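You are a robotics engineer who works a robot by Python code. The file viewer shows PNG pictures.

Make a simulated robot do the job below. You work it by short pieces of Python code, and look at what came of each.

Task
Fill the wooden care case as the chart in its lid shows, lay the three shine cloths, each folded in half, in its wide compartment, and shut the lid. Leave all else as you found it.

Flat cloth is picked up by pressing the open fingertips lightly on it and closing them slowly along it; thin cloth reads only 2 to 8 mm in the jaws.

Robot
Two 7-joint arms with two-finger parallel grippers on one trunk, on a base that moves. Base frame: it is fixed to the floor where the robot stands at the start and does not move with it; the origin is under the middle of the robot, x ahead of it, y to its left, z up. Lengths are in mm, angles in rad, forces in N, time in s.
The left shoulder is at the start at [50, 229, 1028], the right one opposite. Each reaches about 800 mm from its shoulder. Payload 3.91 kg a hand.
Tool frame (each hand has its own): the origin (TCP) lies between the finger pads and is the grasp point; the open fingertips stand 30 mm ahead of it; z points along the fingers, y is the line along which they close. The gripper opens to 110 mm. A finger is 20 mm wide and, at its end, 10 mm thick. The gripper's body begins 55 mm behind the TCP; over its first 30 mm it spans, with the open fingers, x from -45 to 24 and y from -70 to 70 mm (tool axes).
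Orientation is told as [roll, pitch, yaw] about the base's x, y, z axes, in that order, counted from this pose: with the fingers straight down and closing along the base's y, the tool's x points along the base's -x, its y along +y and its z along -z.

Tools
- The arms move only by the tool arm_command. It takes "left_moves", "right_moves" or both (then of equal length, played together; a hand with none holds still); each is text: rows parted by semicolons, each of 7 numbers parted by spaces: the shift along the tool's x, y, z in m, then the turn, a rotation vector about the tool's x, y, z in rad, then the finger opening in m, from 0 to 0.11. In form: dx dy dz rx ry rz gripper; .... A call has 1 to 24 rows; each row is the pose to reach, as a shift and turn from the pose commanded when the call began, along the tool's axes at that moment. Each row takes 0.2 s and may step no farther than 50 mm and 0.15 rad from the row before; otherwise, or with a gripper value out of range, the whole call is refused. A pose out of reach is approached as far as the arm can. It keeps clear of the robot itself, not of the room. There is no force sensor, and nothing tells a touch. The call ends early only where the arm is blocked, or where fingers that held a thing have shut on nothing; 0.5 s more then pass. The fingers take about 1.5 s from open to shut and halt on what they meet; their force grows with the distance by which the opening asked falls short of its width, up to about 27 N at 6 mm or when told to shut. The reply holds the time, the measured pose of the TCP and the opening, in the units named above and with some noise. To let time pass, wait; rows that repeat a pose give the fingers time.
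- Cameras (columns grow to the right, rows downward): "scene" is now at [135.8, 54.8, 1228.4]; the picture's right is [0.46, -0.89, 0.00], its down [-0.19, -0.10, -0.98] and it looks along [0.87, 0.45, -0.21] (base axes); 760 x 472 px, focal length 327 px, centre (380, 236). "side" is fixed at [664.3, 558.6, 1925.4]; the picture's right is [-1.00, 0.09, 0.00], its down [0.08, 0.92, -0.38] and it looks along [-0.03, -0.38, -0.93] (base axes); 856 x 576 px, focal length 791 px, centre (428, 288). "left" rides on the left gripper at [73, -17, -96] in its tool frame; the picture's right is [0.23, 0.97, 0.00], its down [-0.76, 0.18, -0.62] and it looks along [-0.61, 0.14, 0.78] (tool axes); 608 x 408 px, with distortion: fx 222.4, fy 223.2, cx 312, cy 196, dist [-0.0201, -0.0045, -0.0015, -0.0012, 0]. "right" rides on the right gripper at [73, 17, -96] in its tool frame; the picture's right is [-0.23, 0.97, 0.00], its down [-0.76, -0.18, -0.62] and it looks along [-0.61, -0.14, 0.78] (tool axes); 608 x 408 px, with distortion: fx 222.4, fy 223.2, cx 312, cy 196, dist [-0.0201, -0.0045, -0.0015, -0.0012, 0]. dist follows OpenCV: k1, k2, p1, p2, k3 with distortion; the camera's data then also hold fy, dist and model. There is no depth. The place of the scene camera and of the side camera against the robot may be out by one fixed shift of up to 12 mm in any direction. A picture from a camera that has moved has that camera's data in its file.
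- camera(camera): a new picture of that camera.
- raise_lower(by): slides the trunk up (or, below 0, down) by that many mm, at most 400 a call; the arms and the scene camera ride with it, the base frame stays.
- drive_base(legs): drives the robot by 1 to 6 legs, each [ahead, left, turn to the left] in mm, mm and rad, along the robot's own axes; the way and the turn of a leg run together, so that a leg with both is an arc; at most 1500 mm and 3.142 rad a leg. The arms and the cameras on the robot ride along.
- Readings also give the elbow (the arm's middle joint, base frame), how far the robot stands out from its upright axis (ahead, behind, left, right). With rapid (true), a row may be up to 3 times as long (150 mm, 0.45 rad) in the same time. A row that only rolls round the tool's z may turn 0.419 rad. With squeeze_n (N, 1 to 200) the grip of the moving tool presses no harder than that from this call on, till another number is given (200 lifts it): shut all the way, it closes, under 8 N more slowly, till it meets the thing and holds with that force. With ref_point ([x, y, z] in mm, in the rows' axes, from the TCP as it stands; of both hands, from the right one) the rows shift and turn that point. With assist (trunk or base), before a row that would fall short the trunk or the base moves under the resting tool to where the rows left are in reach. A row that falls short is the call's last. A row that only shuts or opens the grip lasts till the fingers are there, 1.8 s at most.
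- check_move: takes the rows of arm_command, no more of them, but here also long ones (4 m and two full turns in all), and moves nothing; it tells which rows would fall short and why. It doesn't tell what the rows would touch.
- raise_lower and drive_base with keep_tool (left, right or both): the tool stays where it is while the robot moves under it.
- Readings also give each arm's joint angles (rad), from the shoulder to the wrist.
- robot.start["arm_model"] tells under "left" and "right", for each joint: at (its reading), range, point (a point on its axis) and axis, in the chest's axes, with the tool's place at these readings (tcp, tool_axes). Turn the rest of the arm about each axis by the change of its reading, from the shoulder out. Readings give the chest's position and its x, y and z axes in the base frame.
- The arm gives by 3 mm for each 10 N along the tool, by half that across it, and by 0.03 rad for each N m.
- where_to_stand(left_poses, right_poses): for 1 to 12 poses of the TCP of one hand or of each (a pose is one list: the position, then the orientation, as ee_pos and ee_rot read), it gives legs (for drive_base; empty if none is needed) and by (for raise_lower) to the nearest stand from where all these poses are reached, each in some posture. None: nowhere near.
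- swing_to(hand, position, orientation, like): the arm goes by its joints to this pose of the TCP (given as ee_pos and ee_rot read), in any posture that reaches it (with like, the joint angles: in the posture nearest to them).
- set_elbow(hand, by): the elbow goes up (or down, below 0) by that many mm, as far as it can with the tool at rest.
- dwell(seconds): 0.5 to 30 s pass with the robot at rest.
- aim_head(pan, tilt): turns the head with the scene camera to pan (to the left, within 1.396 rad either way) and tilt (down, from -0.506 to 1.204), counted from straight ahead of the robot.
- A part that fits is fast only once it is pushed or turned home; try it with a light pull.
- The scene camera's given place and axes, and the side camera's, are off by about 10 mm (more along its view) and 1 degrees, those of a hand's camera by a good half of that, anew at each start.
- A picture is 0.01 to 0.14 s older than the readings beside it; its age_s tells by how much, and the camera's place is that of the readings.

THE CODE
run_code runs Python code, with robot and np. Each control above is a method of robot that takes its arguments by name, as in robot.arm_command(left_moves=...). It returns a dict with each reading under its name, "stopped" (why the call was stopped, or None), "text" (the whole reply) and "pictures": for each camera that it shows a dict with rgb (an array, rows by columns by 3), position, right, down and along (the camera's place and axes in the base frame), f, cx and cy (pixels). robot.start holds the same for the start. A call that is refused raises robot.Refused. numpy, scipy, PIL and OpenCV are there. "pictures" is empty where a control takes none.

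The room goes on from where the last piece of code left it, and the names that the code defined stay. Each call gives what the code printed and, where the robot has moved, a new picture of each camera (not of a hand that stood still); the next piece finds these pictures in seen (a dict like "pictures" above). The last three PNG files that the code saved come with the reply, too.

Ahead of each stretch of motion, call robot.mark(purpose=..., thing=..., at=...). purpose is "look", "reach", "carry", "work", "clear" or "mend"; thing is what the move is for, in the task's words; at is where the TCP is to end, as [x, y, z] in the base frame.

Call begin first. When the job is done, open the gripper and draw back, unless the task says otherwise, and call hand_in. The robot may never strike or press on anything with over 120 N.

Request:
begin()

```text
The code runs in /workdir/runs/start0.
time: 0.0
left_ee_pos: [362.2, 456.6, 1245.9]
left_ee_rot: [0.002, 0.004, -0.005]
left_finger_gap: 109.9
left_joint angles: [2.819, 0.084, 2.304, 0.935, 0.19, 1.92, 2.377]
left_elbow: [159.9, 269.8, 1314.9]
right_ee_pos: [288.4, 35.0, 1230.7]
right_ee_rot: [0.009, 0.005, 0.002]
right_finger_gap: 109.9
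right_joint angles: [2.78, 0.031, -1.868, 1.176, -0.363, 1.861, -2.0]
right_elbow: [164.9, -219.8, 1316.0]
trunk travel left (down, up): [-248.0, 255.0]
robot x, y, heading: [0.3, 2.9, -0.001]
stands out: [410.0, 300.0, 530.0, 300.0]
chest position: [-0.1, 0.0, 1027.5]
chest axes: [[1.0, 0.0, 0.0], [0.0, 1.0, 0.0], [0.0, 0.0, 1.0]]
head pan, tilt: [0.475, 0.215]
at 0 s; pictures: scene, right, left, side
```

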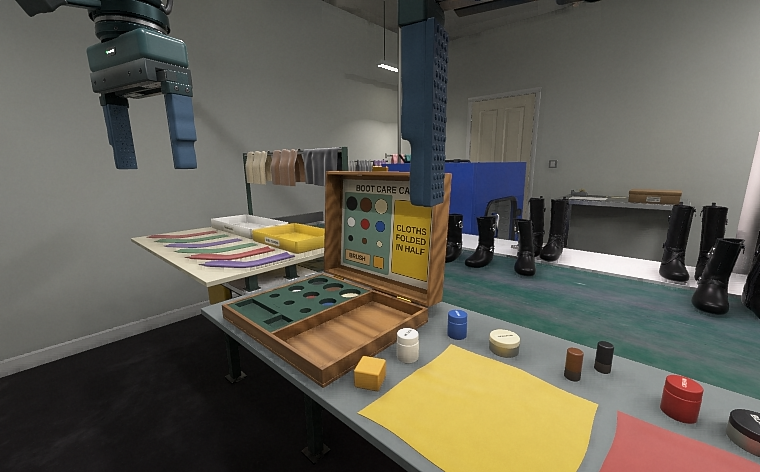

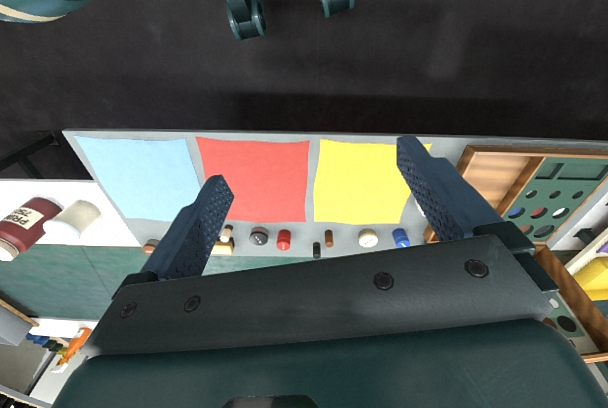

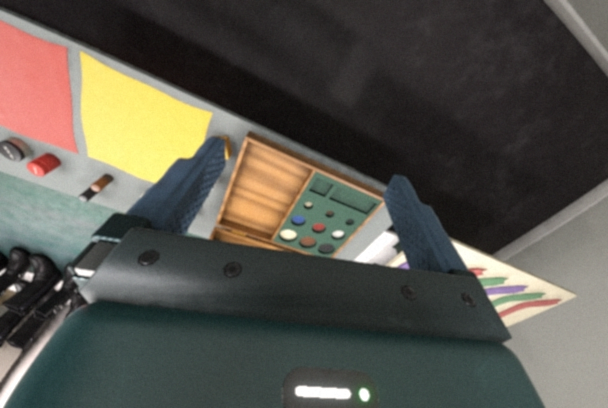

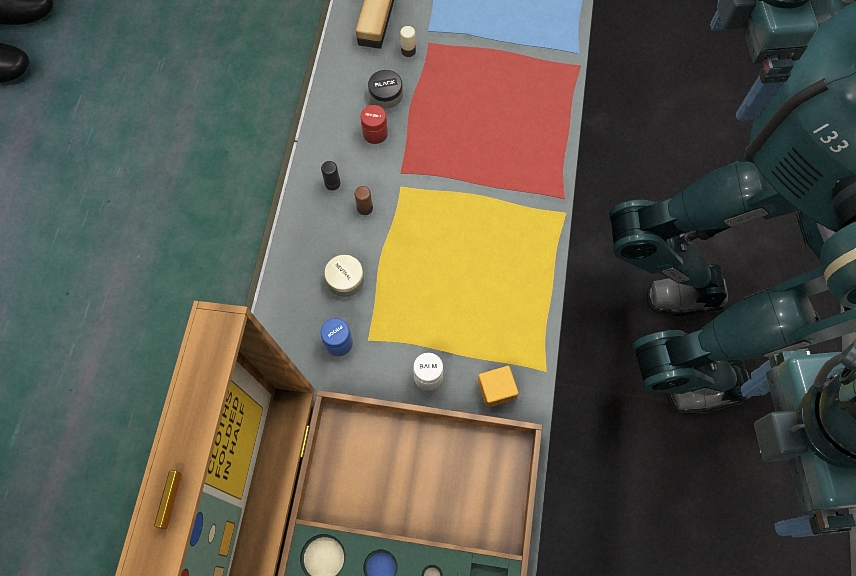

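```python
from PIL import Image
import json
st=robot.start
print(st.keys())
for k,p in st['pictures'].items():
    print(k,{a:(b if a!='rgb' else b.shape) for a,b in p.items()})
print(st['arm_model'])
print(st['text'])
def save(rgb,name,box=None,s=1):
    im=Image.fromarray(np.asarray(rgb).astype(np.uint8))
    if box: im=im.crop(box)
    if s!=1: im=im.resize((int(im.width*s),int(im.height*s)),Image.LANCZOS)
    im.save(name)
save(st['pictures']['scene']['rgb'],'a.png',(200,150,480,400),4)
save(st['pictures']['right']['rgb'],'b.png',(40,110,608,290),3)
save(st['pictures']['left']['rgb'],'c.png',(180,110,420,280),4)
```

```text
dict_keys(['stopped', 'text', 'time', 'left_ee_pos', 'left_ee_rot', 'left_finger_gap', 'left_joint angles', 'left_elbow', 'right_ee_pos', 'right_ee_rot', 'right_finger_gap', 'right_joint angles', 'right_elbow', 'trunk travel left (down, up)', 'robot x, y, heading', 'stands out', 'chest position', 'chest axes', 'head pan, tilt', 'pictures', 'arm_model'])
scene {'position': array([ 135.8,   54.8, 1228.4]), 'right': array([ 0.4578, -0.889 ,  0.    ]), 'down': array([-0.1892, -0.0974, -0.9771]), 'along': array([ 0.8687,  0.4473, -0.2128]), 'f': 327.2, 'cx': 380.0, 'cy': 236.0, 'age_s': 0.048, 'rgb': (472, 760, 3)}
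right {'position': array([ 217.6,   50.8, 1327.9]), 'right': array([0.2256, 0.9742, 0.0051]), 'down': array([ 0.7651, -0.1805,  0.6181]), 'along': array([ 0.6032, -0.1356, -0.786 ]), 'f': 222.4, 'cx': 312.0, 'cy': 196.0, 'fy': 223.2, 'dist': array([-0.0201, -0.0045, -0.0015, -0.0012,  0.    ]), 'model': 'radial', 'age_s': 0.052, 'rgb': (408, 608, 3)}
left {'position': array([ 289.6,  440.5, 1342.1]), 'right': array([-0.2217,  0.9751,  0.0013]), 'down': array([0.7646, 0.1731, 0.6208]), 'along': array([ 0.6052,  0.1386, -0.784 ]), 'f': 222.4, 'cx': 312.0, 'cy': 196.0, 'fy': 223.2, 'dist': array([-0.0201, -0.0045, -0.0015, -0.0012,  0.    ]), 'model': 'radial', 'age_s': 0.024, 'rgb': (408, 608, 3)}
side {'position': array([ 664.3,  558.6, 1925.4]), 'right': array([-0.9959,  0.0907,  0.    ]), 'down': array([ 0.0839,  0.9217, -0.3787]), 'along': array([-0.0343, -0.3772, -0.9255]), 'f': 791.3, 'cx': 428.0, 'cy': 288.0, 'age_s': 0.089, 'rgb': (576, 856, 3)}
{'left': {'at': [2.81871, 0.08465, 2.30453, 0.93602, 0.19076, 1.92021, 2.37784], 'range': [[-1.15192, 2.96706], [-0.40143, 2.56563], [-2.56563, 2.56563], [0.03491, 2.51327], [-2.86234, 2.86234], [-2.00713, 2.00713], [-3.00197, 3.00197]], 'point': [[50.0, 164.6, 0.0], [50.0, 229.0, 0.0], [79.4, 236.9, 87.9], [160.3, 270.0, 287.5], [223.6, 324.6, 338.7], [362.9, 456.4, 408.3], [362.8, 456.5, 353.3]], 'axis': [[0.0, -1.0, 0.0], [-0.9483, 0.0, 0.3173], [-0.3161, -0.0845, -0.9449], [-0.7222, 0.6673, 0.182], [-0.6828, -0.646, -0.3413], [-0.6882, 0.7255, 0.0039], [0.0034, -0.0021, 1.0]], 'slides': [False, False, False, False, False, False, False], 'tcp': [362.3, 456.8, 218.3], 'tool_axes': [[-1.0, 0.0047, 0.0034], [0.0047, 1.0, 0.002], [-0.0034, 0.0021, -1.0]]}, 'right': {'at': [2.77961, 0.03159, -1.86837, 1.17583, -0.3625, 1.85982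, -2.00085], 'range': [[-1.15192, 2.96706], [-0.40143, 2.56563], [-2.56563, 2.56563], [0.03491, 2.51327], [-2.86234, 2.86234], [-2.00713, 2.00713], [-3.00197, 3.00197]], 'point': [[50.0, -164.6, 0.0], [50.0, -229.0, 0.0], [82.9, -231.9, 86.9], [165.4, -219.7, 288.3], [208.1, -144.1, 333.9], [289.5, 33.4, 393.0], [289.2, 33.8, 338.0]], 'axis': [[0.0, -1.0, 0.0], [0.9352, 0.0, -0.3541], [0.3539, -0.0315, 0.9348], [-0.8909, 0.293, 0.3471], [0.3991, 0.8699, 0.2898], [-0.9099, 0.4147, 0.0083], [-0.0054, 0.008, -1.0]], 'slides': [False, False, False, False, False, False, False], 'tcp': [288.4, 34.9, 203.1], 'tool_axes': [[-1.0, -0.0024, 0.0054], [-0.0024, 1.0, 0.008], [-0.0054, 0.008, -1.0]]}}
time: 0.0
left_ee_pos: [362.2, 456.6, 1245.9]
left_ee_rot: [0.002, 0.004, -0.005]
left_finger_gap: 109.9
left_joint angles: [2.819, 0.084, 2.304, 0.935, 0.19, 1.92, 2.377]
left_elbow: [159.9, 269.8, 1314.9]
right_ee_pos: [288.4, 35.0, 1230.7]
right_ee_rot: [0.009, 0.005, 0.002]
right_finger_gap: 109.9
right_joint angles: [2.78, 0.031, -1.868, 1.176, -0.363, 1.861, -2.0]
right_elbow: [164.9, -219.8, 1316.0]
trunk travel left (down, up): [-248.0, 255.0]
robot x, y, heading: [0.3, 2.9, -0.001]
stands out: [410.0, 300.0, 530.0, 300.0]
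chest position: [-0.1, 0.0, 1027.5]
chest axes: [[1.0, 0.0, 0.0], [0.0, 1.0, 0.0], [0.0, 0.0, 1.0]]
head pan, tilt: [0.475, 0.215]
at 0 s; pictures: a.png, b.png, c.png
```

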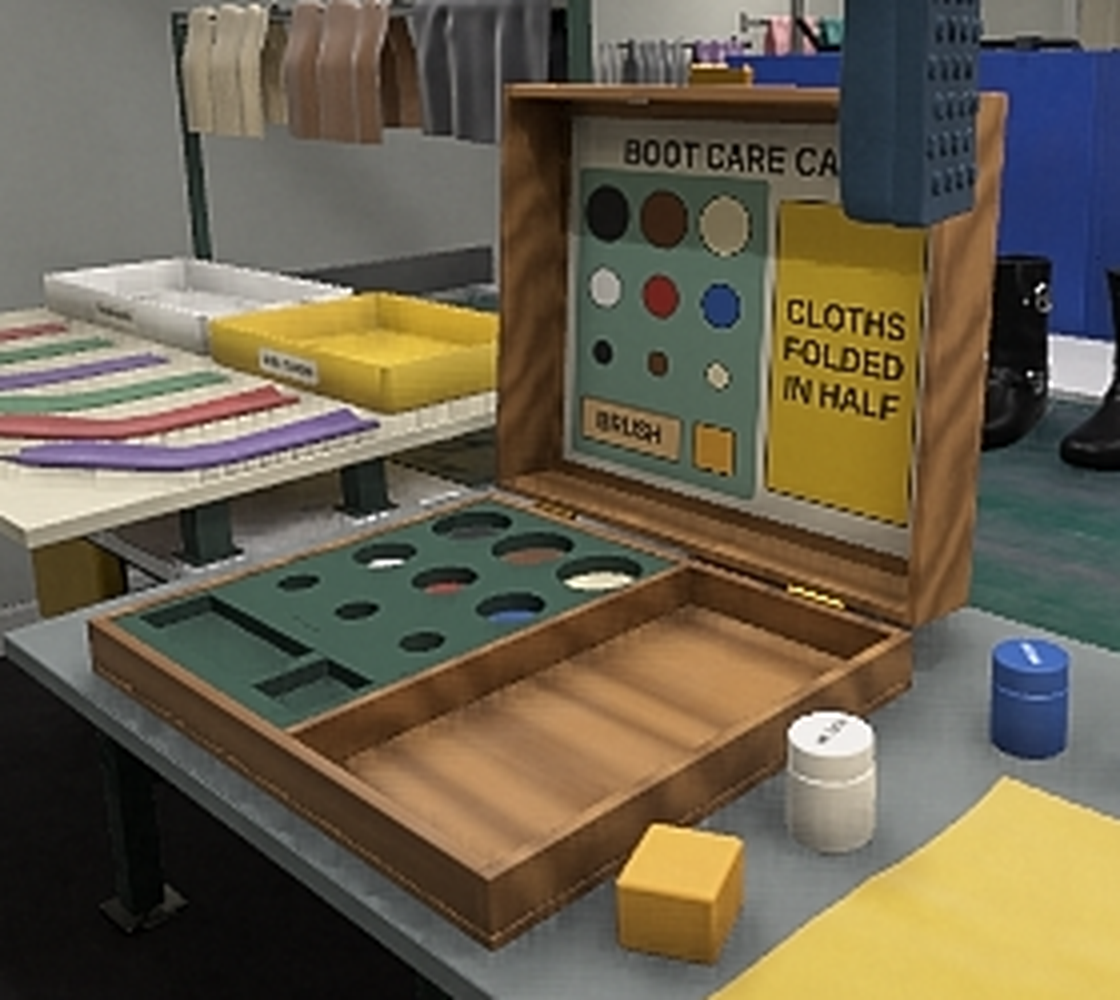

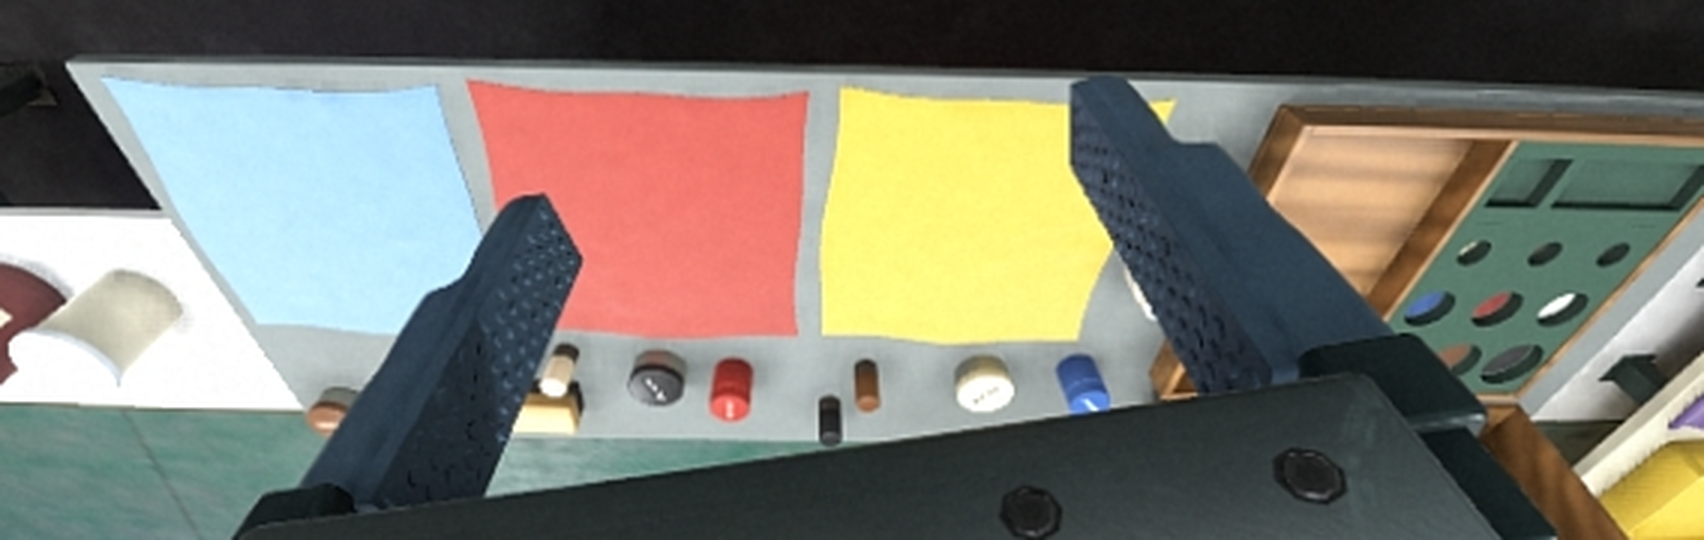

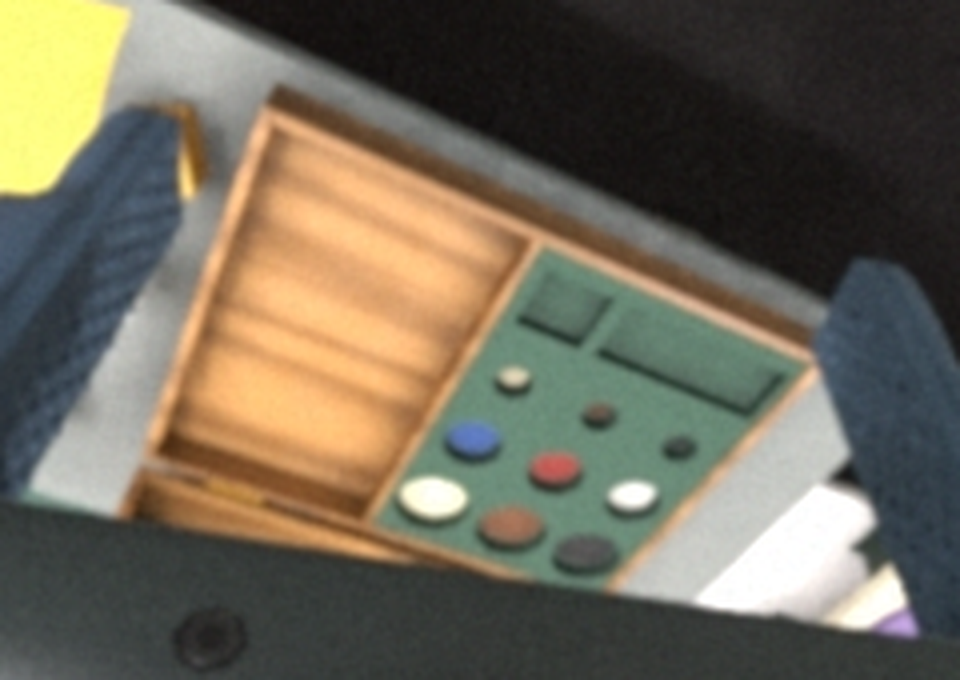

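```python
import cv2
from scipy.spatial.transform import Rotation as Rot
np.set_printoptions(precision=1,suppress=True,linewidth=160)
def Kd(p):
    K=np.array([[p['f'],0,p['cx']],[0,p.get('fy',p['f']),p['cy']],[0,0,1.]])
    d=np.array(p.get('dist',np.zeros(5)),float)
    return K,d
def Rc(p): return np.array([p['right'],p['down'],p['along']],float)
def ray(p,u,v):
    K,d=Kd(p)
    x=cv2.undistortPoints(np.array([[[u,v]]],float),K,d)[0,0]
    r=Rc(p).T@np.array([x[0],x[1],1.]); return np.array(p['position'],float),r/np.linalg.norm(r)
def onz(p,u,v,z):
    o,r=ray(p,u,v); return o+r*(z-o[2])/r[2]
def proj(p,X):
    X=np.atleast_2d(np.array(X,float)); K,d=Kd(p)
    c=(X-p['position'])@Rc(p).T
    uv,_=cv2.projectPoints(c,np.zeros(3),np.zeros(3),K,d)
    return uv[:,0,:]
def tri(obs):
    A=np.zeros((3,3));b=np.zeros(3);L=[]
    for p,u,v in obs:
        o,r=ray(p,u,v);M=np.eye(3)-np.outer(r,r);A+=M;b+=M@o;L.append((o,M))
    X=np.linalg.solve(A,b)
    return X,[round(float(np.linalg.norm(M@(X-o))),1) for o,M in L]
P0=st['pictures']
sc,sd,rr,ll=P0['scene'],P0['side'],P0['right'],P0['left']
save(sd['rgb'],'a.png',(260,0,620,300),4)
save(sd['rgb'],'b.png',(100,280,600,576),3)
save(sc['rgb'],'c.png',(340,290,760,472),4)
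print(tri([(sc,451,344),(sd,368.5,341),(rr,399.7,223.3)]))
print(tri([(sc,358,412),(sd,546,371),(rr,432,143.3)]))
print(tri([(sc,598.5,404),(sd,400.5,186.5),(rr,314,221.5)]))
print(tri([(sc,618,410.5),(sd,401,173),(rr,305.7,221.5)]))
print(tri([(ll,80,52),(sd,565.5,212),(rr,320.3,139.3)]))
```

```text
(array([717. , 199.2, 880.4]), [4.0, 5.3, 3.8])
(array([478.5, 266.2, 881.4]), [2.6, 4.3, 5.0])
(array([652. , -38.9, 882. ]), [3.4, 3.7, 3.1])
(array([649. , -62.2, 881.3]), [4.2, 3.4, 3.8])
(array([416.3,  29. , 873.7]), [7.5, 6.8, 4.3])
at 0 s; pictures: a.png, b.png, c.png
```

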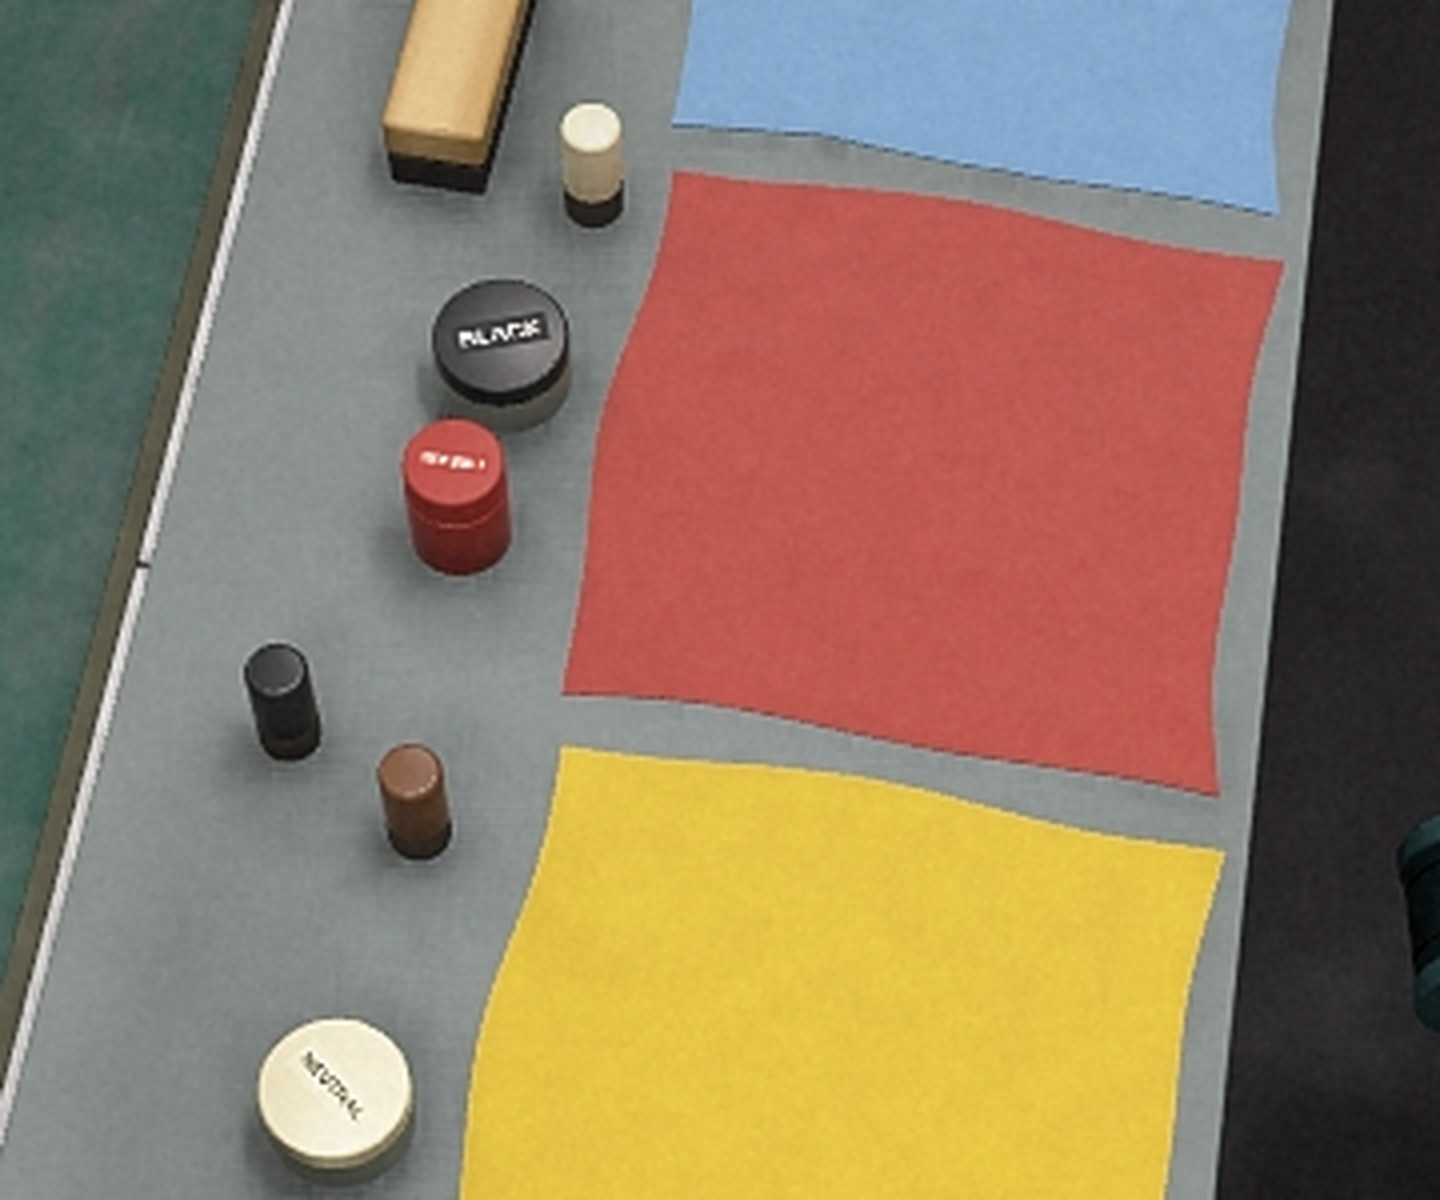

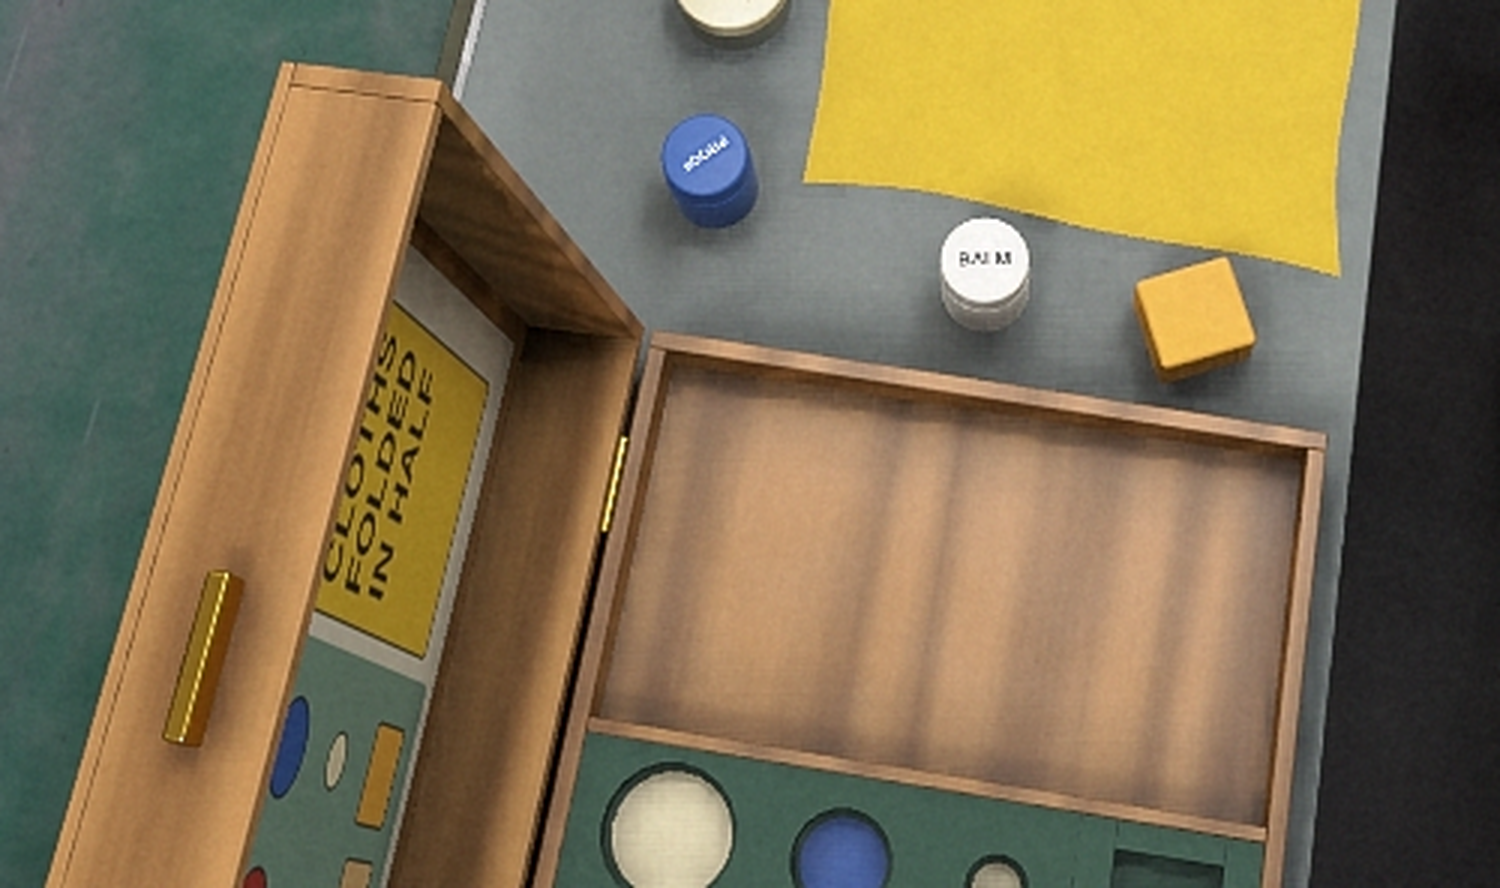

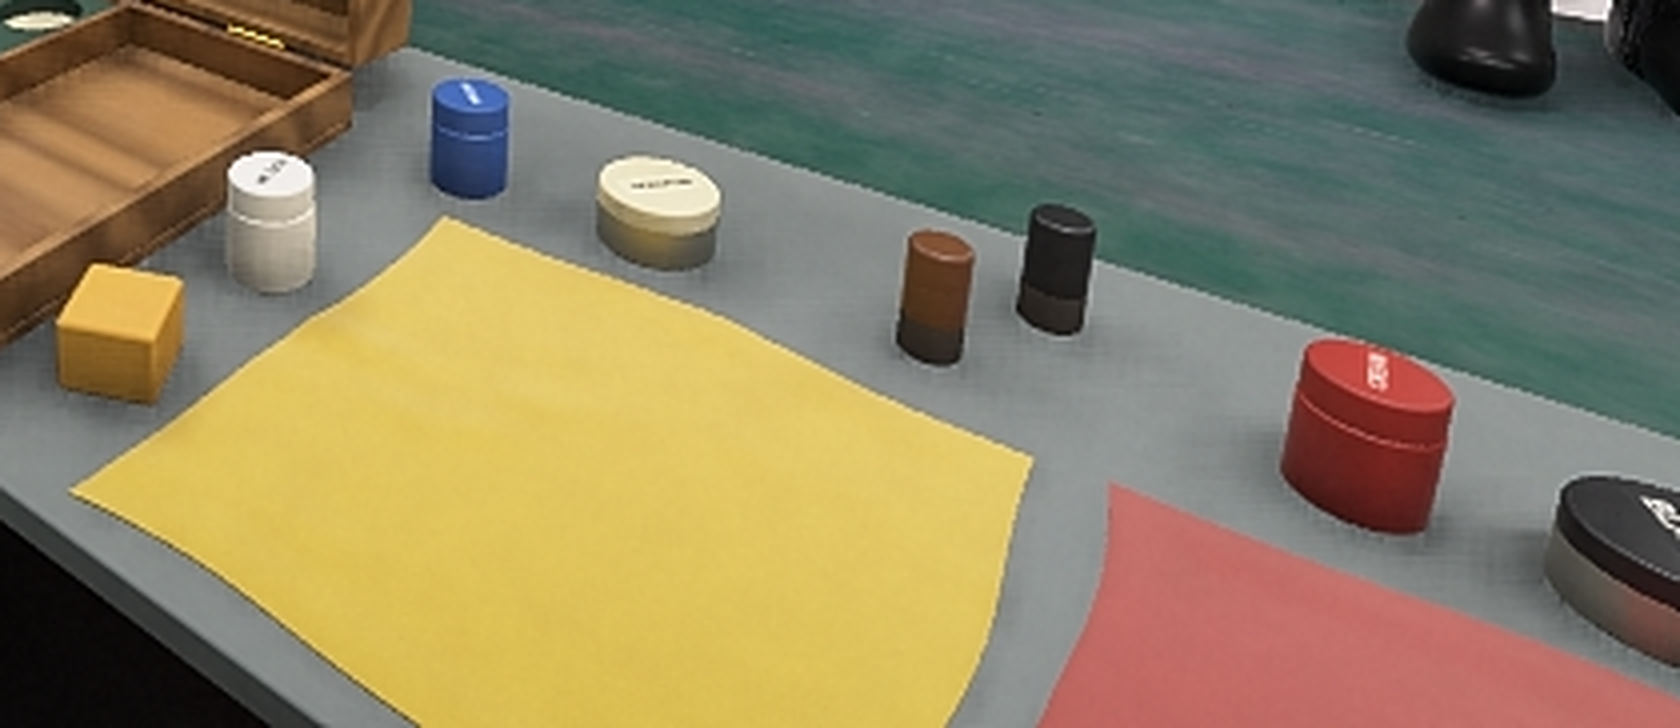

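```python
robot.mark(purpose='look',thing='things on the table',at=list(st['right_ee_pos']))
r=robot.aim_head(pan=-0.55,tilt=0.6)
print(r['text'])
h1=robot.camera(camera='scene')['pictures']['scene']
save(h1['rgb'],'a.png',None,2)
print({a:b for a,b in h1.items() if a!='rgb'})
```

```text
time: 1.7
left_ee_pos: [362.2, 456.6, 1245.9]
left_ee_rot: [0.002, 0.004, -0.005]
left_finger_gap: 109.9
left_joint angles: [2.819, 0.084, 2.304, 0.935, 0.19, 1.92, 2.377]
left_elbow: [159.9, 269.8, 1314.9]
right_ee_pos: [288.4, 35.0, 1230.7]
right_ee_rot: [0.009, 0.005, 0.002]
right_finger_gap: 109.9
right_joint angles: [2.78, 0.031, -1.869, 1.176, -0.363, 1.861, -2.0]
right_elbow: [164.9, -219.8, 1316.0]
trunk travel left (down, up): [-248.0, 255.0]
robot x, y, heading: [0.3, 2.9, -0.001]
stands out: [410.0, 300.0, 530.0, 300.0]
chest position: [-0.1, 0.0, 1027.5]
chest axes: [[1.0, 0.0, 0.0], [0.0, 1.0, 0.0], [0.0, 0.0, 1.0]]
head pan, tilt: [-0.548, 0.6]
{'position': array([ 123.9,  -57.8, 1183.3]), 'right': array([-0.5, -0.9,  0. ]), 'down': array([-0.5,  0.3, -0.8]), 'along': array([ 0.7, -0.4, -0.6]), 'f': 327.2, 'cx': 380.0, 'cy': 236.0, 'age_s': 0.022}
at 2 s; pictures: scene, side, a.png
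```

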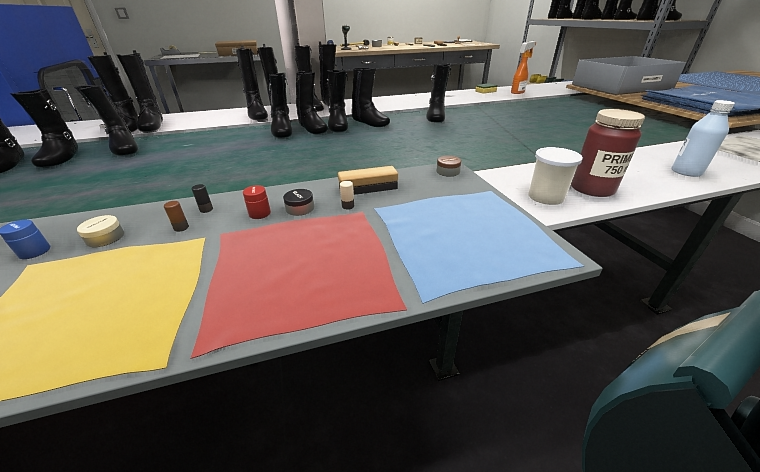

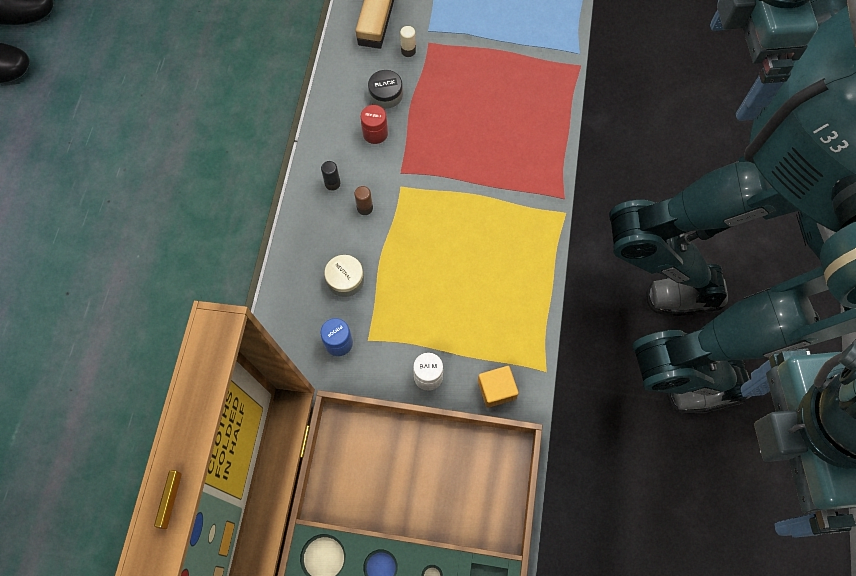

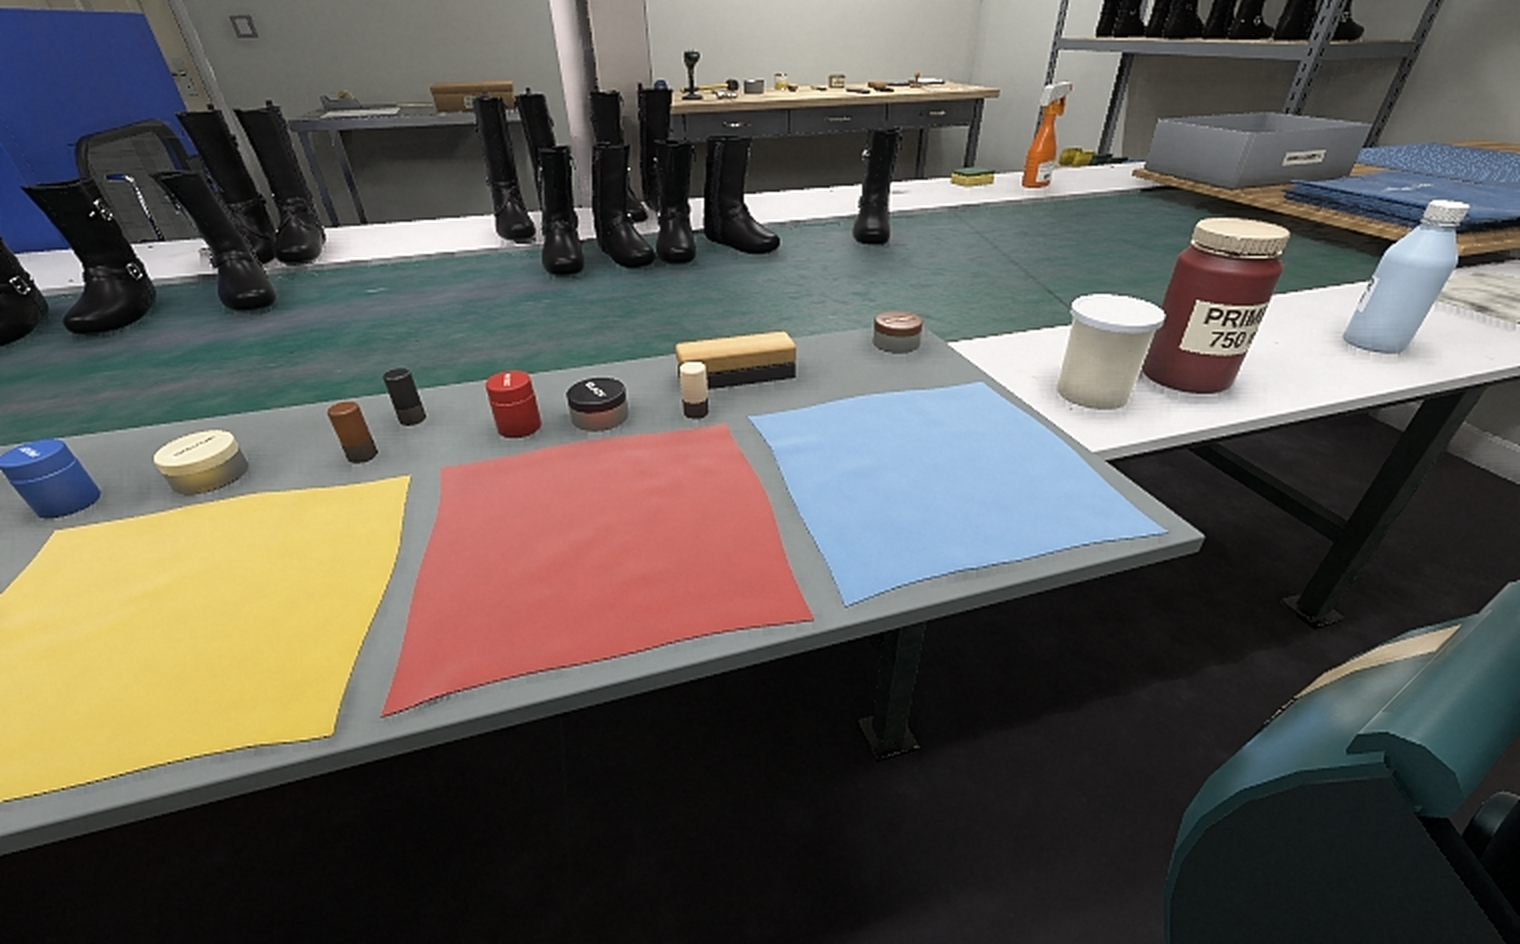

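```python
np.set_printoptions(precision=3,suppress=True,linewidth=160)
robot.mark(purpose='look',thing='care case',at=list(st['left_ee_pos']))
r=robot.aim_head(pan=0.6,tilt=0.5)
h2=robot.camera(camera='scene')['pictures']['scene']
save(h2['rgb'],'a.png',(220,60,560,360),4)
print({a:b for a,b in h2.items() if a!='rgb'})
```

```text
{'position': array([ 124.1,   64.8, 1194.7]), 'right': array([ 0.565, -0.825,  0.   ]), 'down': array([-0.395, -0.271, -0.878]), 'along': array([ 0.724,  0.496, -0.479]), 'f': 327.2, 'cx': 380.0, 'cy': 236.0, 'age_s': 0.052}
at 3 s; pictures: scene, side, a.png
```

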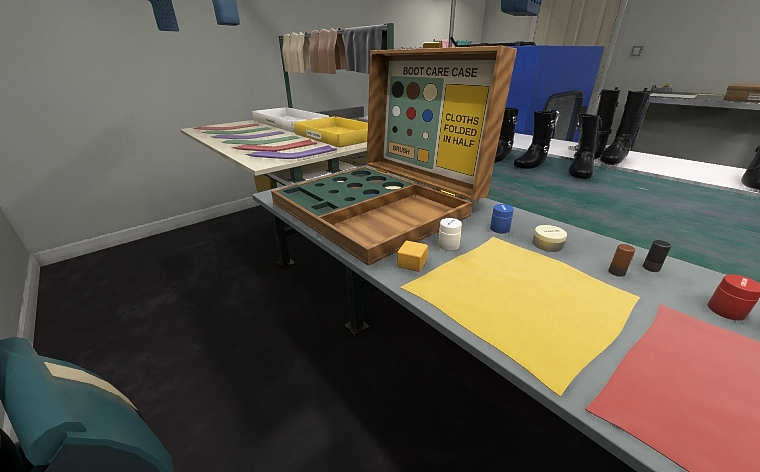

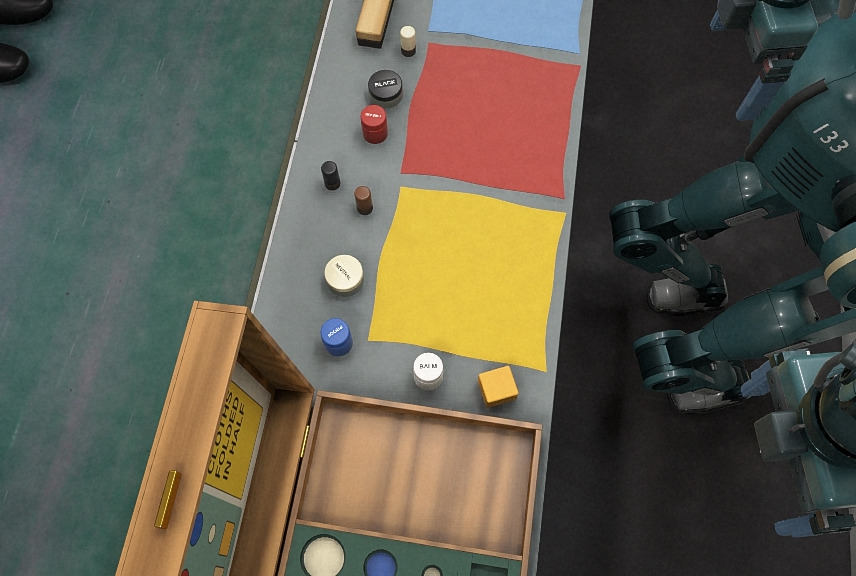

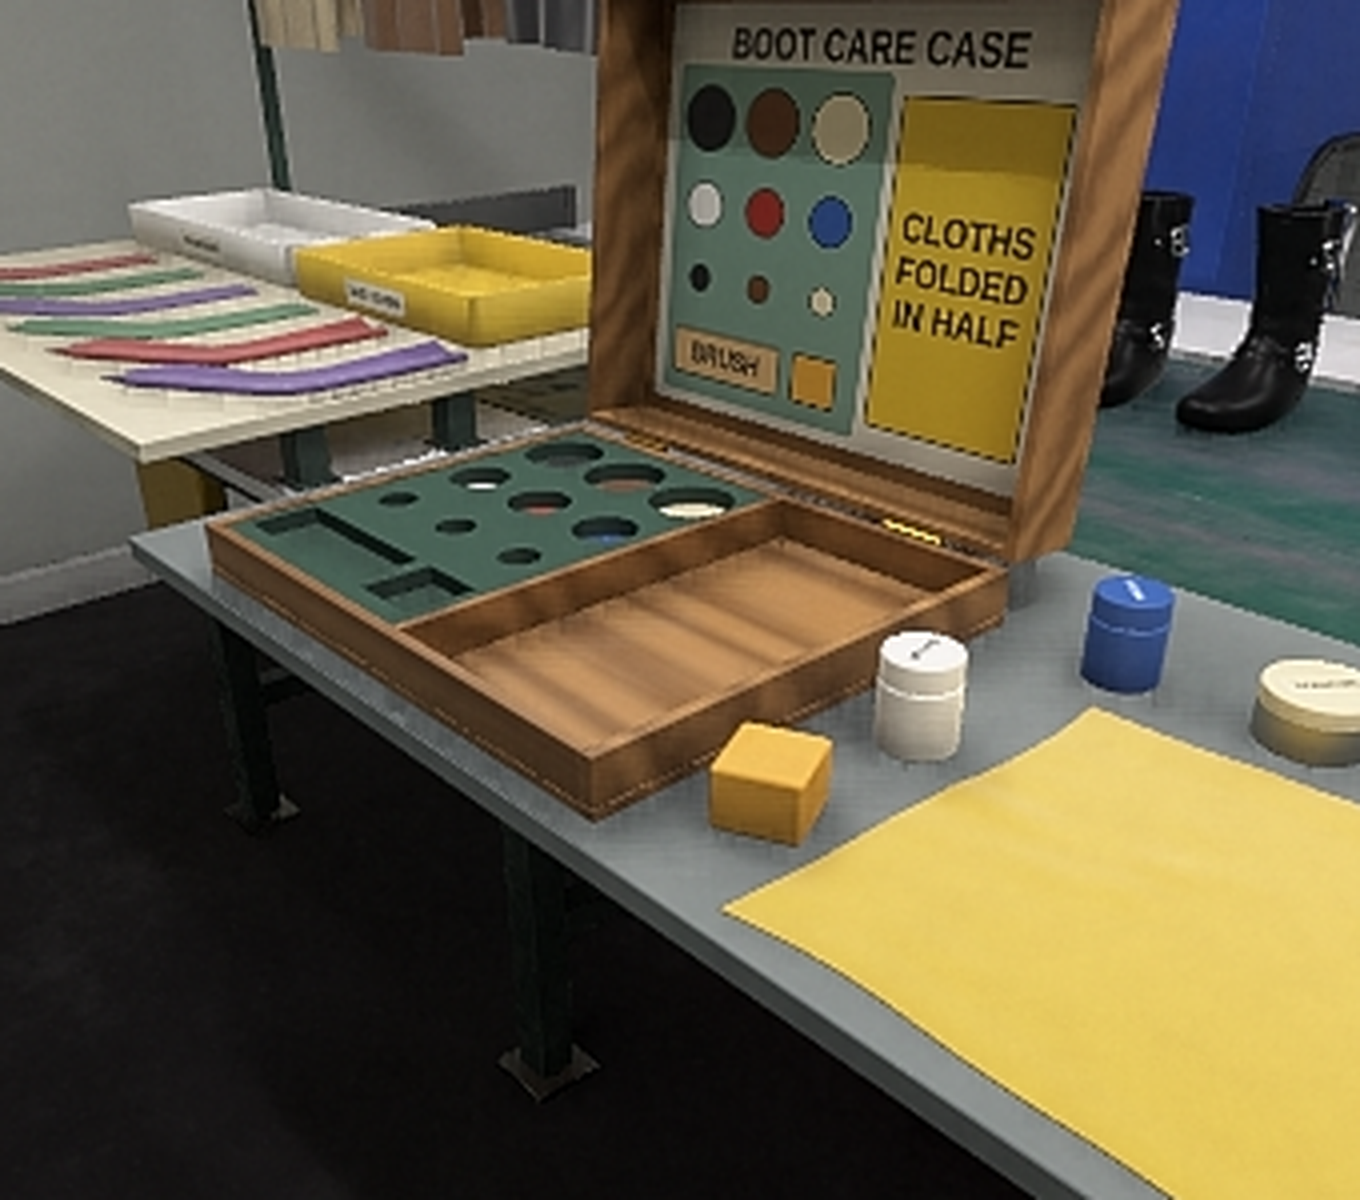

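```python
from scipy.optimize import least_squares
def C(x0,y0,s): return lambda X,Y:(x0+X/s,y0+Y/s)
O=[]  # (view, name, u, v)
views={'sd':('side',sd),'sc':('scene',sc),'h1':('scene',h1),'h2':('scene',h2),'rr':('right',rr),'ll':('left',ll)}
def add(v,c,d):
    for n,xy in d.items(): O.append((v,n)+c(*xy))
add('sd',C(260,0,4),dict(Yfr=(561,745),Ynr=(1225,852),Rfl=(562,694),Rnl=(1219,797),Rfr=(674,171),Rnr=(1284,262),Bfl=(671,126),Bnl=(1279,215),
  s_cream=(591,127),t_black=(501,337),j_red=(453,462),s_black=(276,668),s_brown=(410,770),t_neut=(335,1088)))
add('sd',C(100,280,3),dict(Yfl=(804,182),Ynl=(1341,276),j_blue=(705,156),j_white=(985,260),k1=(1134,283),k2=(1227,257),k3=(1256,343),k4=(1162,370),
  Cfr=(652,333),Cnr=(1327,435),Lri=(443,81),Lro=(283,62),p_neut=(668,830),p_blue=(842,857),p_scream=(997,885)))
add('sc',C(340,290,4),dict(Yfl=(445,216),Ynl=(68,491),Yfr=(1033,458),Rfl=(1110,482),j_blue=(470,95),j_white=(271,174),t_neut=(659,187),s_brown=(940,246),s_black=(1063,220),j_red=(1378,375),
  k4=(91,264),k1=(184,277),k2=(154,340),k3=(56,323)))
add('sc',C(200,150,4),dict(Cnr=(493,880),Cnl=(88,622),Cfr=(912,629),p_black=(472,525),p_brown=(532,548),p_neut=(599,573),p_white=(385,556),p_red=(445,580),p_blue=(511,606),p_sblack=(297,583),p_sbrown=(357,611),p_scream=(421,642),Lro=(1007,92),Lli=(505,86)))
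add('h2',C(220,60,4),dict(Cnr=(595,756),Cnl=(205,522),Cfr=(1006,568),p_black=(564,454),p_brown=(624,477),p_neut=(691,502),p_white=(479,479),p_red=(540,503),p_blue=(605,529),p_sblack=(398,499),p_sbrown=(456,526),p_scream=(519,556),
   Yfl=(1094,708),Ynl=(722,909),j_white=(923,651),j_blue=(1133,591),k4=(747,723),k1=(833,737),k2=(801,787),k3=(709,769)))
add('h1',C(0,0,2),dict(Yfl=(55,530),Yfr=(410,476),Ynr=(333,737),Rfl=(442,467),Rnl=(382,717),Rfr=(728,424),Rnr=(814,621),Bfl=(748,417),Bnl=(845,606),Bfr=(982,381),Bnr=(1169,532),
   j_blue=(32,452),t_neut=(196,448),s_brown=(342,408),s_black=(397,374),j_red=(508,381),t_black=(597,389),s_cream=(692,368),t_brown=(898,320)))
add('rr',C(40,110,3),dict(Bnr=(101,76),Bnl=(437,85),Rnr=(467,79),Rnl=(809,92),Ynr=(840,87),Ynl=(1177,100),Rfl=(797,336),Yfr=(822,334),Yfl=(1079,339),Bfr=(258,323),
   t_black=(656,384),j_red=(730,404),s_black=(830,436),s_brown=(867,402),t_neut=(985,390),s_cream=(552,385),p_scream=(1474,252),p_sbrown=(1545,254),p_sblack=(1613,255),p_blue=(1430,307),p_red=(1497,308),p_white=(1562,308),p_black=(1511,364)))
add('ll',C(180,110,4),dict(Ynl=(131,12),Cnr=(263,106),p_scream=(513,380),p_sbrown=(599,416),p_sblack=(680,447),p_blue=(473,442),p_red=(555,471),p_white=(632,498),p_neut=(433,500),p_brown=(511,528),p_black=(585,554)))
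cams=['side','scene','right','left']
def corr(p,c):
    q=dict(p);R=Rc(p)
    q['position']=np.array(p['position'],float)+R.T@c[:3]
    R2=Rot.from_rotvec(c[3:6]).as_matrix()@R
    q['right'],q['down'],q['along']=R2;return q
def BA(O,views,flat=(),extra=None):
    names=sorted({o[1] for o in O}); X0=[]
    for n in names:
        ob=[(views[o[0]][1],o[2],o[3]) for o in O if o[1]==n]
        X0.append(tri(ob)[0] if len({o[0] for o in O if o[1]==n}&{'sd','rr','ll'})>0 and len(ob)>1 else onz(*ob[0],900))
    X0=np.array(X0);idx={n:i for i,n in enumerate(names)}
    byv={v:([idx[o[1]] for o in O if o[0]==v],np.array([o[2:] for o in O if o[0]==v])) for v in views}
    def f(x):
        cc=x[:24].reshape(4,6);X=x[24:].reshape(-1,3);res=[]
        for v,(ii,uv) in byv.items():
            if len(ii): res.append(((proj(corr(views[v][1],cc[cams.index(views[v][0])]),X[ii])-uv)/0.5).ravel())
        for i,c in enumerate(cams):
            k=1 if i<2 else .55
            res.append(cc[i,:3]/(7*k));res.append(cc[i,3:]/(0.011*k))
        for g in flat:
            z=X[[idx[n] for n in g],2];res.append((z-z.mean())/0.5)
        res.append((X-X0).ravel()/300)
        return np.concatenate(res)
    s=least_squares(f,np.r_[np.zeros(24),X0.ravel()],x_scale=np.r_[np.tile([1,1,1,.002,.002,.002],4),np.ones(X0.size)],loss='soft_l1')
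    cc=s.x[:24].reshape(4,6);X=s.x[24:].reshape(-1,3)
    return dict(zip(cams,cc)),dict(zip(names,X)),s
cl=[a+b for a in 'YRB' for b in ('fl','fr','nl','nr')]
pk=['p_black','p_brown','p_neut','p_white','p_red','p_blue','p_sblack','p_sbrown','p_scream']
CC,X,s=BA(O,views,[cl,pk,['Cfr','Cnr','Cnl'],['k1','k2','k3','k4'],['t_black','t_neut','t_brown'],['j_red','j_blue','j_white'],['s_black','s_brown','s_cream'],['Lli','Lri']])
print(s.cost,CC)
for n,x in X.items(): print(n,x.round(1))
for o in O:
    e=proj(corr(views[o[0]][1],CC[views[o[0]][0]]),X[o[1]])[0]-o[2:]
    if np.linalg.norm(e)>1: print(o[:2],e)
```

```text
41.97090076315608 {'side': array([-0.264, -1.366, -1.223,  0.003,  0.005, -0.008]), 'scene': array([ 4.779,  4.767, -1.947,  0.005,  0.009, -0.01 ]), 'right': array([ 7.303, -9.949, -5.907,  0.012,  0.008,  0.001]), 'left': array([ 2.709, -0.67 , -9.572,  0.002, -0.001, -0.001])}
Bfl [ 587.7 -327.6  869.5]
Bfr [ 521.7 -570.2  869.5]
Bnl [ 344.8 -257.1  869.6]
Bnr [ 278.2 -501.   869.5]
Cfr [793.1 275.8 902.6]
Cnl [594.9 712.6 902.5]
Cnr [503.  348.9 902.4]
Lli [13586.9 10101.6   843.3]
Lri [896.7 123.1 843.3]
Lro [ 872.8  254.1 1200. ]
Rfl [655.3 -63.7 869.5]
Rfr [ 588.2 -305.3  869.3]
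Rnl [412.8   6.9 869.7]
Rnr [ 346.  -233.5  869.3]
Yfl [723.2 200.7 869.5]
Yfr [657.2 -40.  869.5]
Ynl [480.5 271.1 869.7]
Ynr [413.8  30.5 869.6]
j_blue [764.2 200.1 917.1]
j_red [ 688.  -139.1  917. ]
j_white [643.4 261.3 917.3]
k1 [577.9 273.2 899.2]
k2 [534.8 265.3 899.1]
k3 [527.2 305.5 898.9]
k4 [569.9 313.4 898.7]
p_black [828.2 613.3 899.7]
p_blue [725.3 503.  899.9]
p_brown [810.3 549.1 899.7]
p_neut [795.5 485.4 899.5]
p_red [741.1 566.8 899.7]
p_sblack [697.1 648.1 899.7]
p_sbrown [680.9 584.  899.7]
p_scream [663.3 519.5 899.9]
p_white [756.4 630.1 899.6]
s_black [759.1 -55.6 916.7]
s_brown [713.   -8.2 916.9]
s_cream [ 622.5 -290.4  916.7]
t_black [ 665.9 -210.   896.1]
t_brown [ 646.2 -561.3  896.1]
t_neut [748.9 104.4 896. ]
('h1', 'j_blue') [-1.084  0.172]
('h1', 't_black') [-0.227  1.099]
at 3 s; pictures: none, as the robot has not moved
```

```python
O=[o for o in O if o[1] not in('Lli','Lri')]
CC,X,s=BA(O,views,[cl,pk,['Cfr','Cnr','Cnl'],['k1','k2','k3','k4'],['t_black','t_neut','t_brown'],['j_red','j_blue','j_white'],['s_black','s_brown','s_cream']])
print(s.cost,CC)
YAW=-0.258
def Rz(a): return Rot.from_euler('z',a).as_matrix()
RT=Rz(YAW)
def T(x): return (np.array(x,float)@RT)      # base -> table (u,v,z)
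def B(t): return (np.array(t,float)@RT.T)
for n,x in X.items(): print(n,x.round(1),T(x).round(1))
V={k:corr(p,CC[c]) for k,(c,p) in views.items()}
zt=X['Yfl'][2]
print('knee',[ (T(a).round(),e) for a,e in [tri([(V['sd'],635,232),(V['rr'],245,22)]),tri([(V['sd'],660,362),(V['rr'],338,2)])]])
print('table corner nr',T(onz(V['h1'],602,267,zt)),'nl',T(onz(V['h2'],252.5,195,zt)),'fr',T(onz(V['h1'],458,159,zt)))
print('edge',T(onz(V['sd'],592.5,2,zt)),T(onz(V['sd'],548,450,zt)))
print('legs',T(onz(V['h1'],445,370,0)),T(onz(V['h2'],357,327,0)),T(onz(V['h2'],286,263,0)),T(onz(V['h1'],656,306,0)))
print('left table',[(T(a).round(),e) for a,e in [tri([(V['h2'],180,130),(V['ll'],577,295),(V['sc'],131,238)])]])
print(T(onz(V['h2'],254,171,900)),T(onz(V['sc'],208,283,900)))
print('wall',T(onz(V['h2'],42,265,0)),T(onz(V['h2'],250,207,0)),T(onz(V['h2'],32,345,0)))
save(sd['rgb'],'a.png',(560,0,856,576),2)
```

```text
41.86869329050977 {'side': array([-0.236, -1.33 , -1.225,  0.003,  0.005, -0.008]), 'scene': array([ 4.796,  4.727, -1.938,  0.005,  0.009, -0.01 ]), 'right': array([ 7.309, -9.946, -5.904,  0.012,  0.007,  0.001]), 'left': array([ 2.725, -0.674, -9.578,  0.001, -0.001, -0.001])}
Bfl [ 587.7 -327.5  869.5] [ 651.8 -166.8  869.5]
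Bfr [ 521.7 -570.1  869.5] [ 649.9 -418.1  869.5]
Bnl [ 344.8 -257.1  869.6] [ 399.  -160.6  869.6]
Bnr [ 278.3 -501.   869.5] [ 396.9 -413.4  869.5]
Cfr [793.1 275.8 902.6] [696.5 469.1 902.6]
Cnl [594.8 712.6 902.5] [393.3 840.8 902.5]
Cnr [503.  348.9 902.4] [397.3 465.7 902.4]
Lro [ 872.7  254.1 1200. ] [ 779.   468.4 1200. ]
Rfl [655.3 -63.6 869.5] [649.9 105.7 869.5]
Rfr [ 588.2 -305.2  869.3] [ 646.6 -145.   869.3]
Rnl [412.8   6.9 869.8] [397.4 112.  869.8]
Rnr [ 346.  -233.5  869.3] [ 394.1 -137.4  869.3]
Yfl [723.2 200.8 869.5] [648.  378.7 869.5]
Yfr [657.2 -40.  869.5] [645.7 129.  869.5]
Ynl [480.5 271.1 869.7] [395.4 384.7 869.7]
Ynr [413.8  30.5 869.6] [392.3 135.  869.6]
j_blue [764.1 200.1 917.1] [687.8 388.4 917.1]
j_red [ 688.  -139.   917.1] [700.7  41.1 917.1]
j_white [643.4 261.3 917.3] [555.4 416.9 917.3]
k1 [577.8 273.2 899.2] [489.  411.6 899.2]
k2 [534.8 265.3 899.1] [449.4 393.  899.1]
k3 [527.1 305.5 898.9] [431.7 429.9 898.9]
k4 [569.9 313.5 898.7] [471.1 448.5 898.7]
p_black [828.2 613.3 899.7] [644.3 804.3 899.7]
p_blue [725.3 503.1 899.9] [572.9 671.5 899.9]
p_brown [810.2 549.1 899.7] [643.3 737.7 899.7]
p_neut [795.5 485.4 899.5] [645.3 672.3 899.5]
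p_red [741.1 566.9 899.7] [571.9 737.2 899.7]
p_sblack [697.  648.1 899.7] [508.6 804.5 899.7]
p_sbrown [680.8 584.  899.7] [509.3 738.4 899.7]
p_scream [663.3 519.5 899.9] [508.8 671.6 899.9]
p_white [756.3 630.1 899.6] [570.5 802.3 899.6]
s_black [759.1 -55.6 916.7] [748.2 139.9 916.7]
s_brown [713.   -8.1 916.9] [691.4 174.  916.9]
s_cream [ 622.5 -290.4  916.7] [ 676.  -121.9  916.7]
t_black [ 665.9 -209.9  896.1] [697.4 -33.1 896.1]
t_brown [ 646.2 -561.2  896.1] [ 767.9 -377.7  896.1]
t_neut [748.9 104.4 896.1] [697.5 292.  896.1]
knee [(array([ 196., -111.,  383.]), [6.0, 6.0]), (array([139., 192., 429.]), [4.8, 4.8])]
table corner nr [ 387.656 -435.8    869.495] nl [375.59  931.877 869.495] fr [ 826.549 -434.746  869.495]
edge [ 387.27  -270.696  869.495] [382.37  491.128 869.495]
legs [ 793.425 -478.253    0.   ] [ 797.388 1095.17     0.   ] [ 797.222 1869.277    0.   ] [  806.251 -1586.616     0.   ]
left table [(array([ 446., 2034.,  878.]), [2.6, 0.4, 3.0])]
[ 427.56  1034.964  900.   ] [ 432.222 1029.303  900.   ]
wall [-431.582 2935.063    0.   ] [ 975.114 2936.707    0.   ] [-441.361 2030.227    0.   ]
at 3 s; pictures: a.png
```

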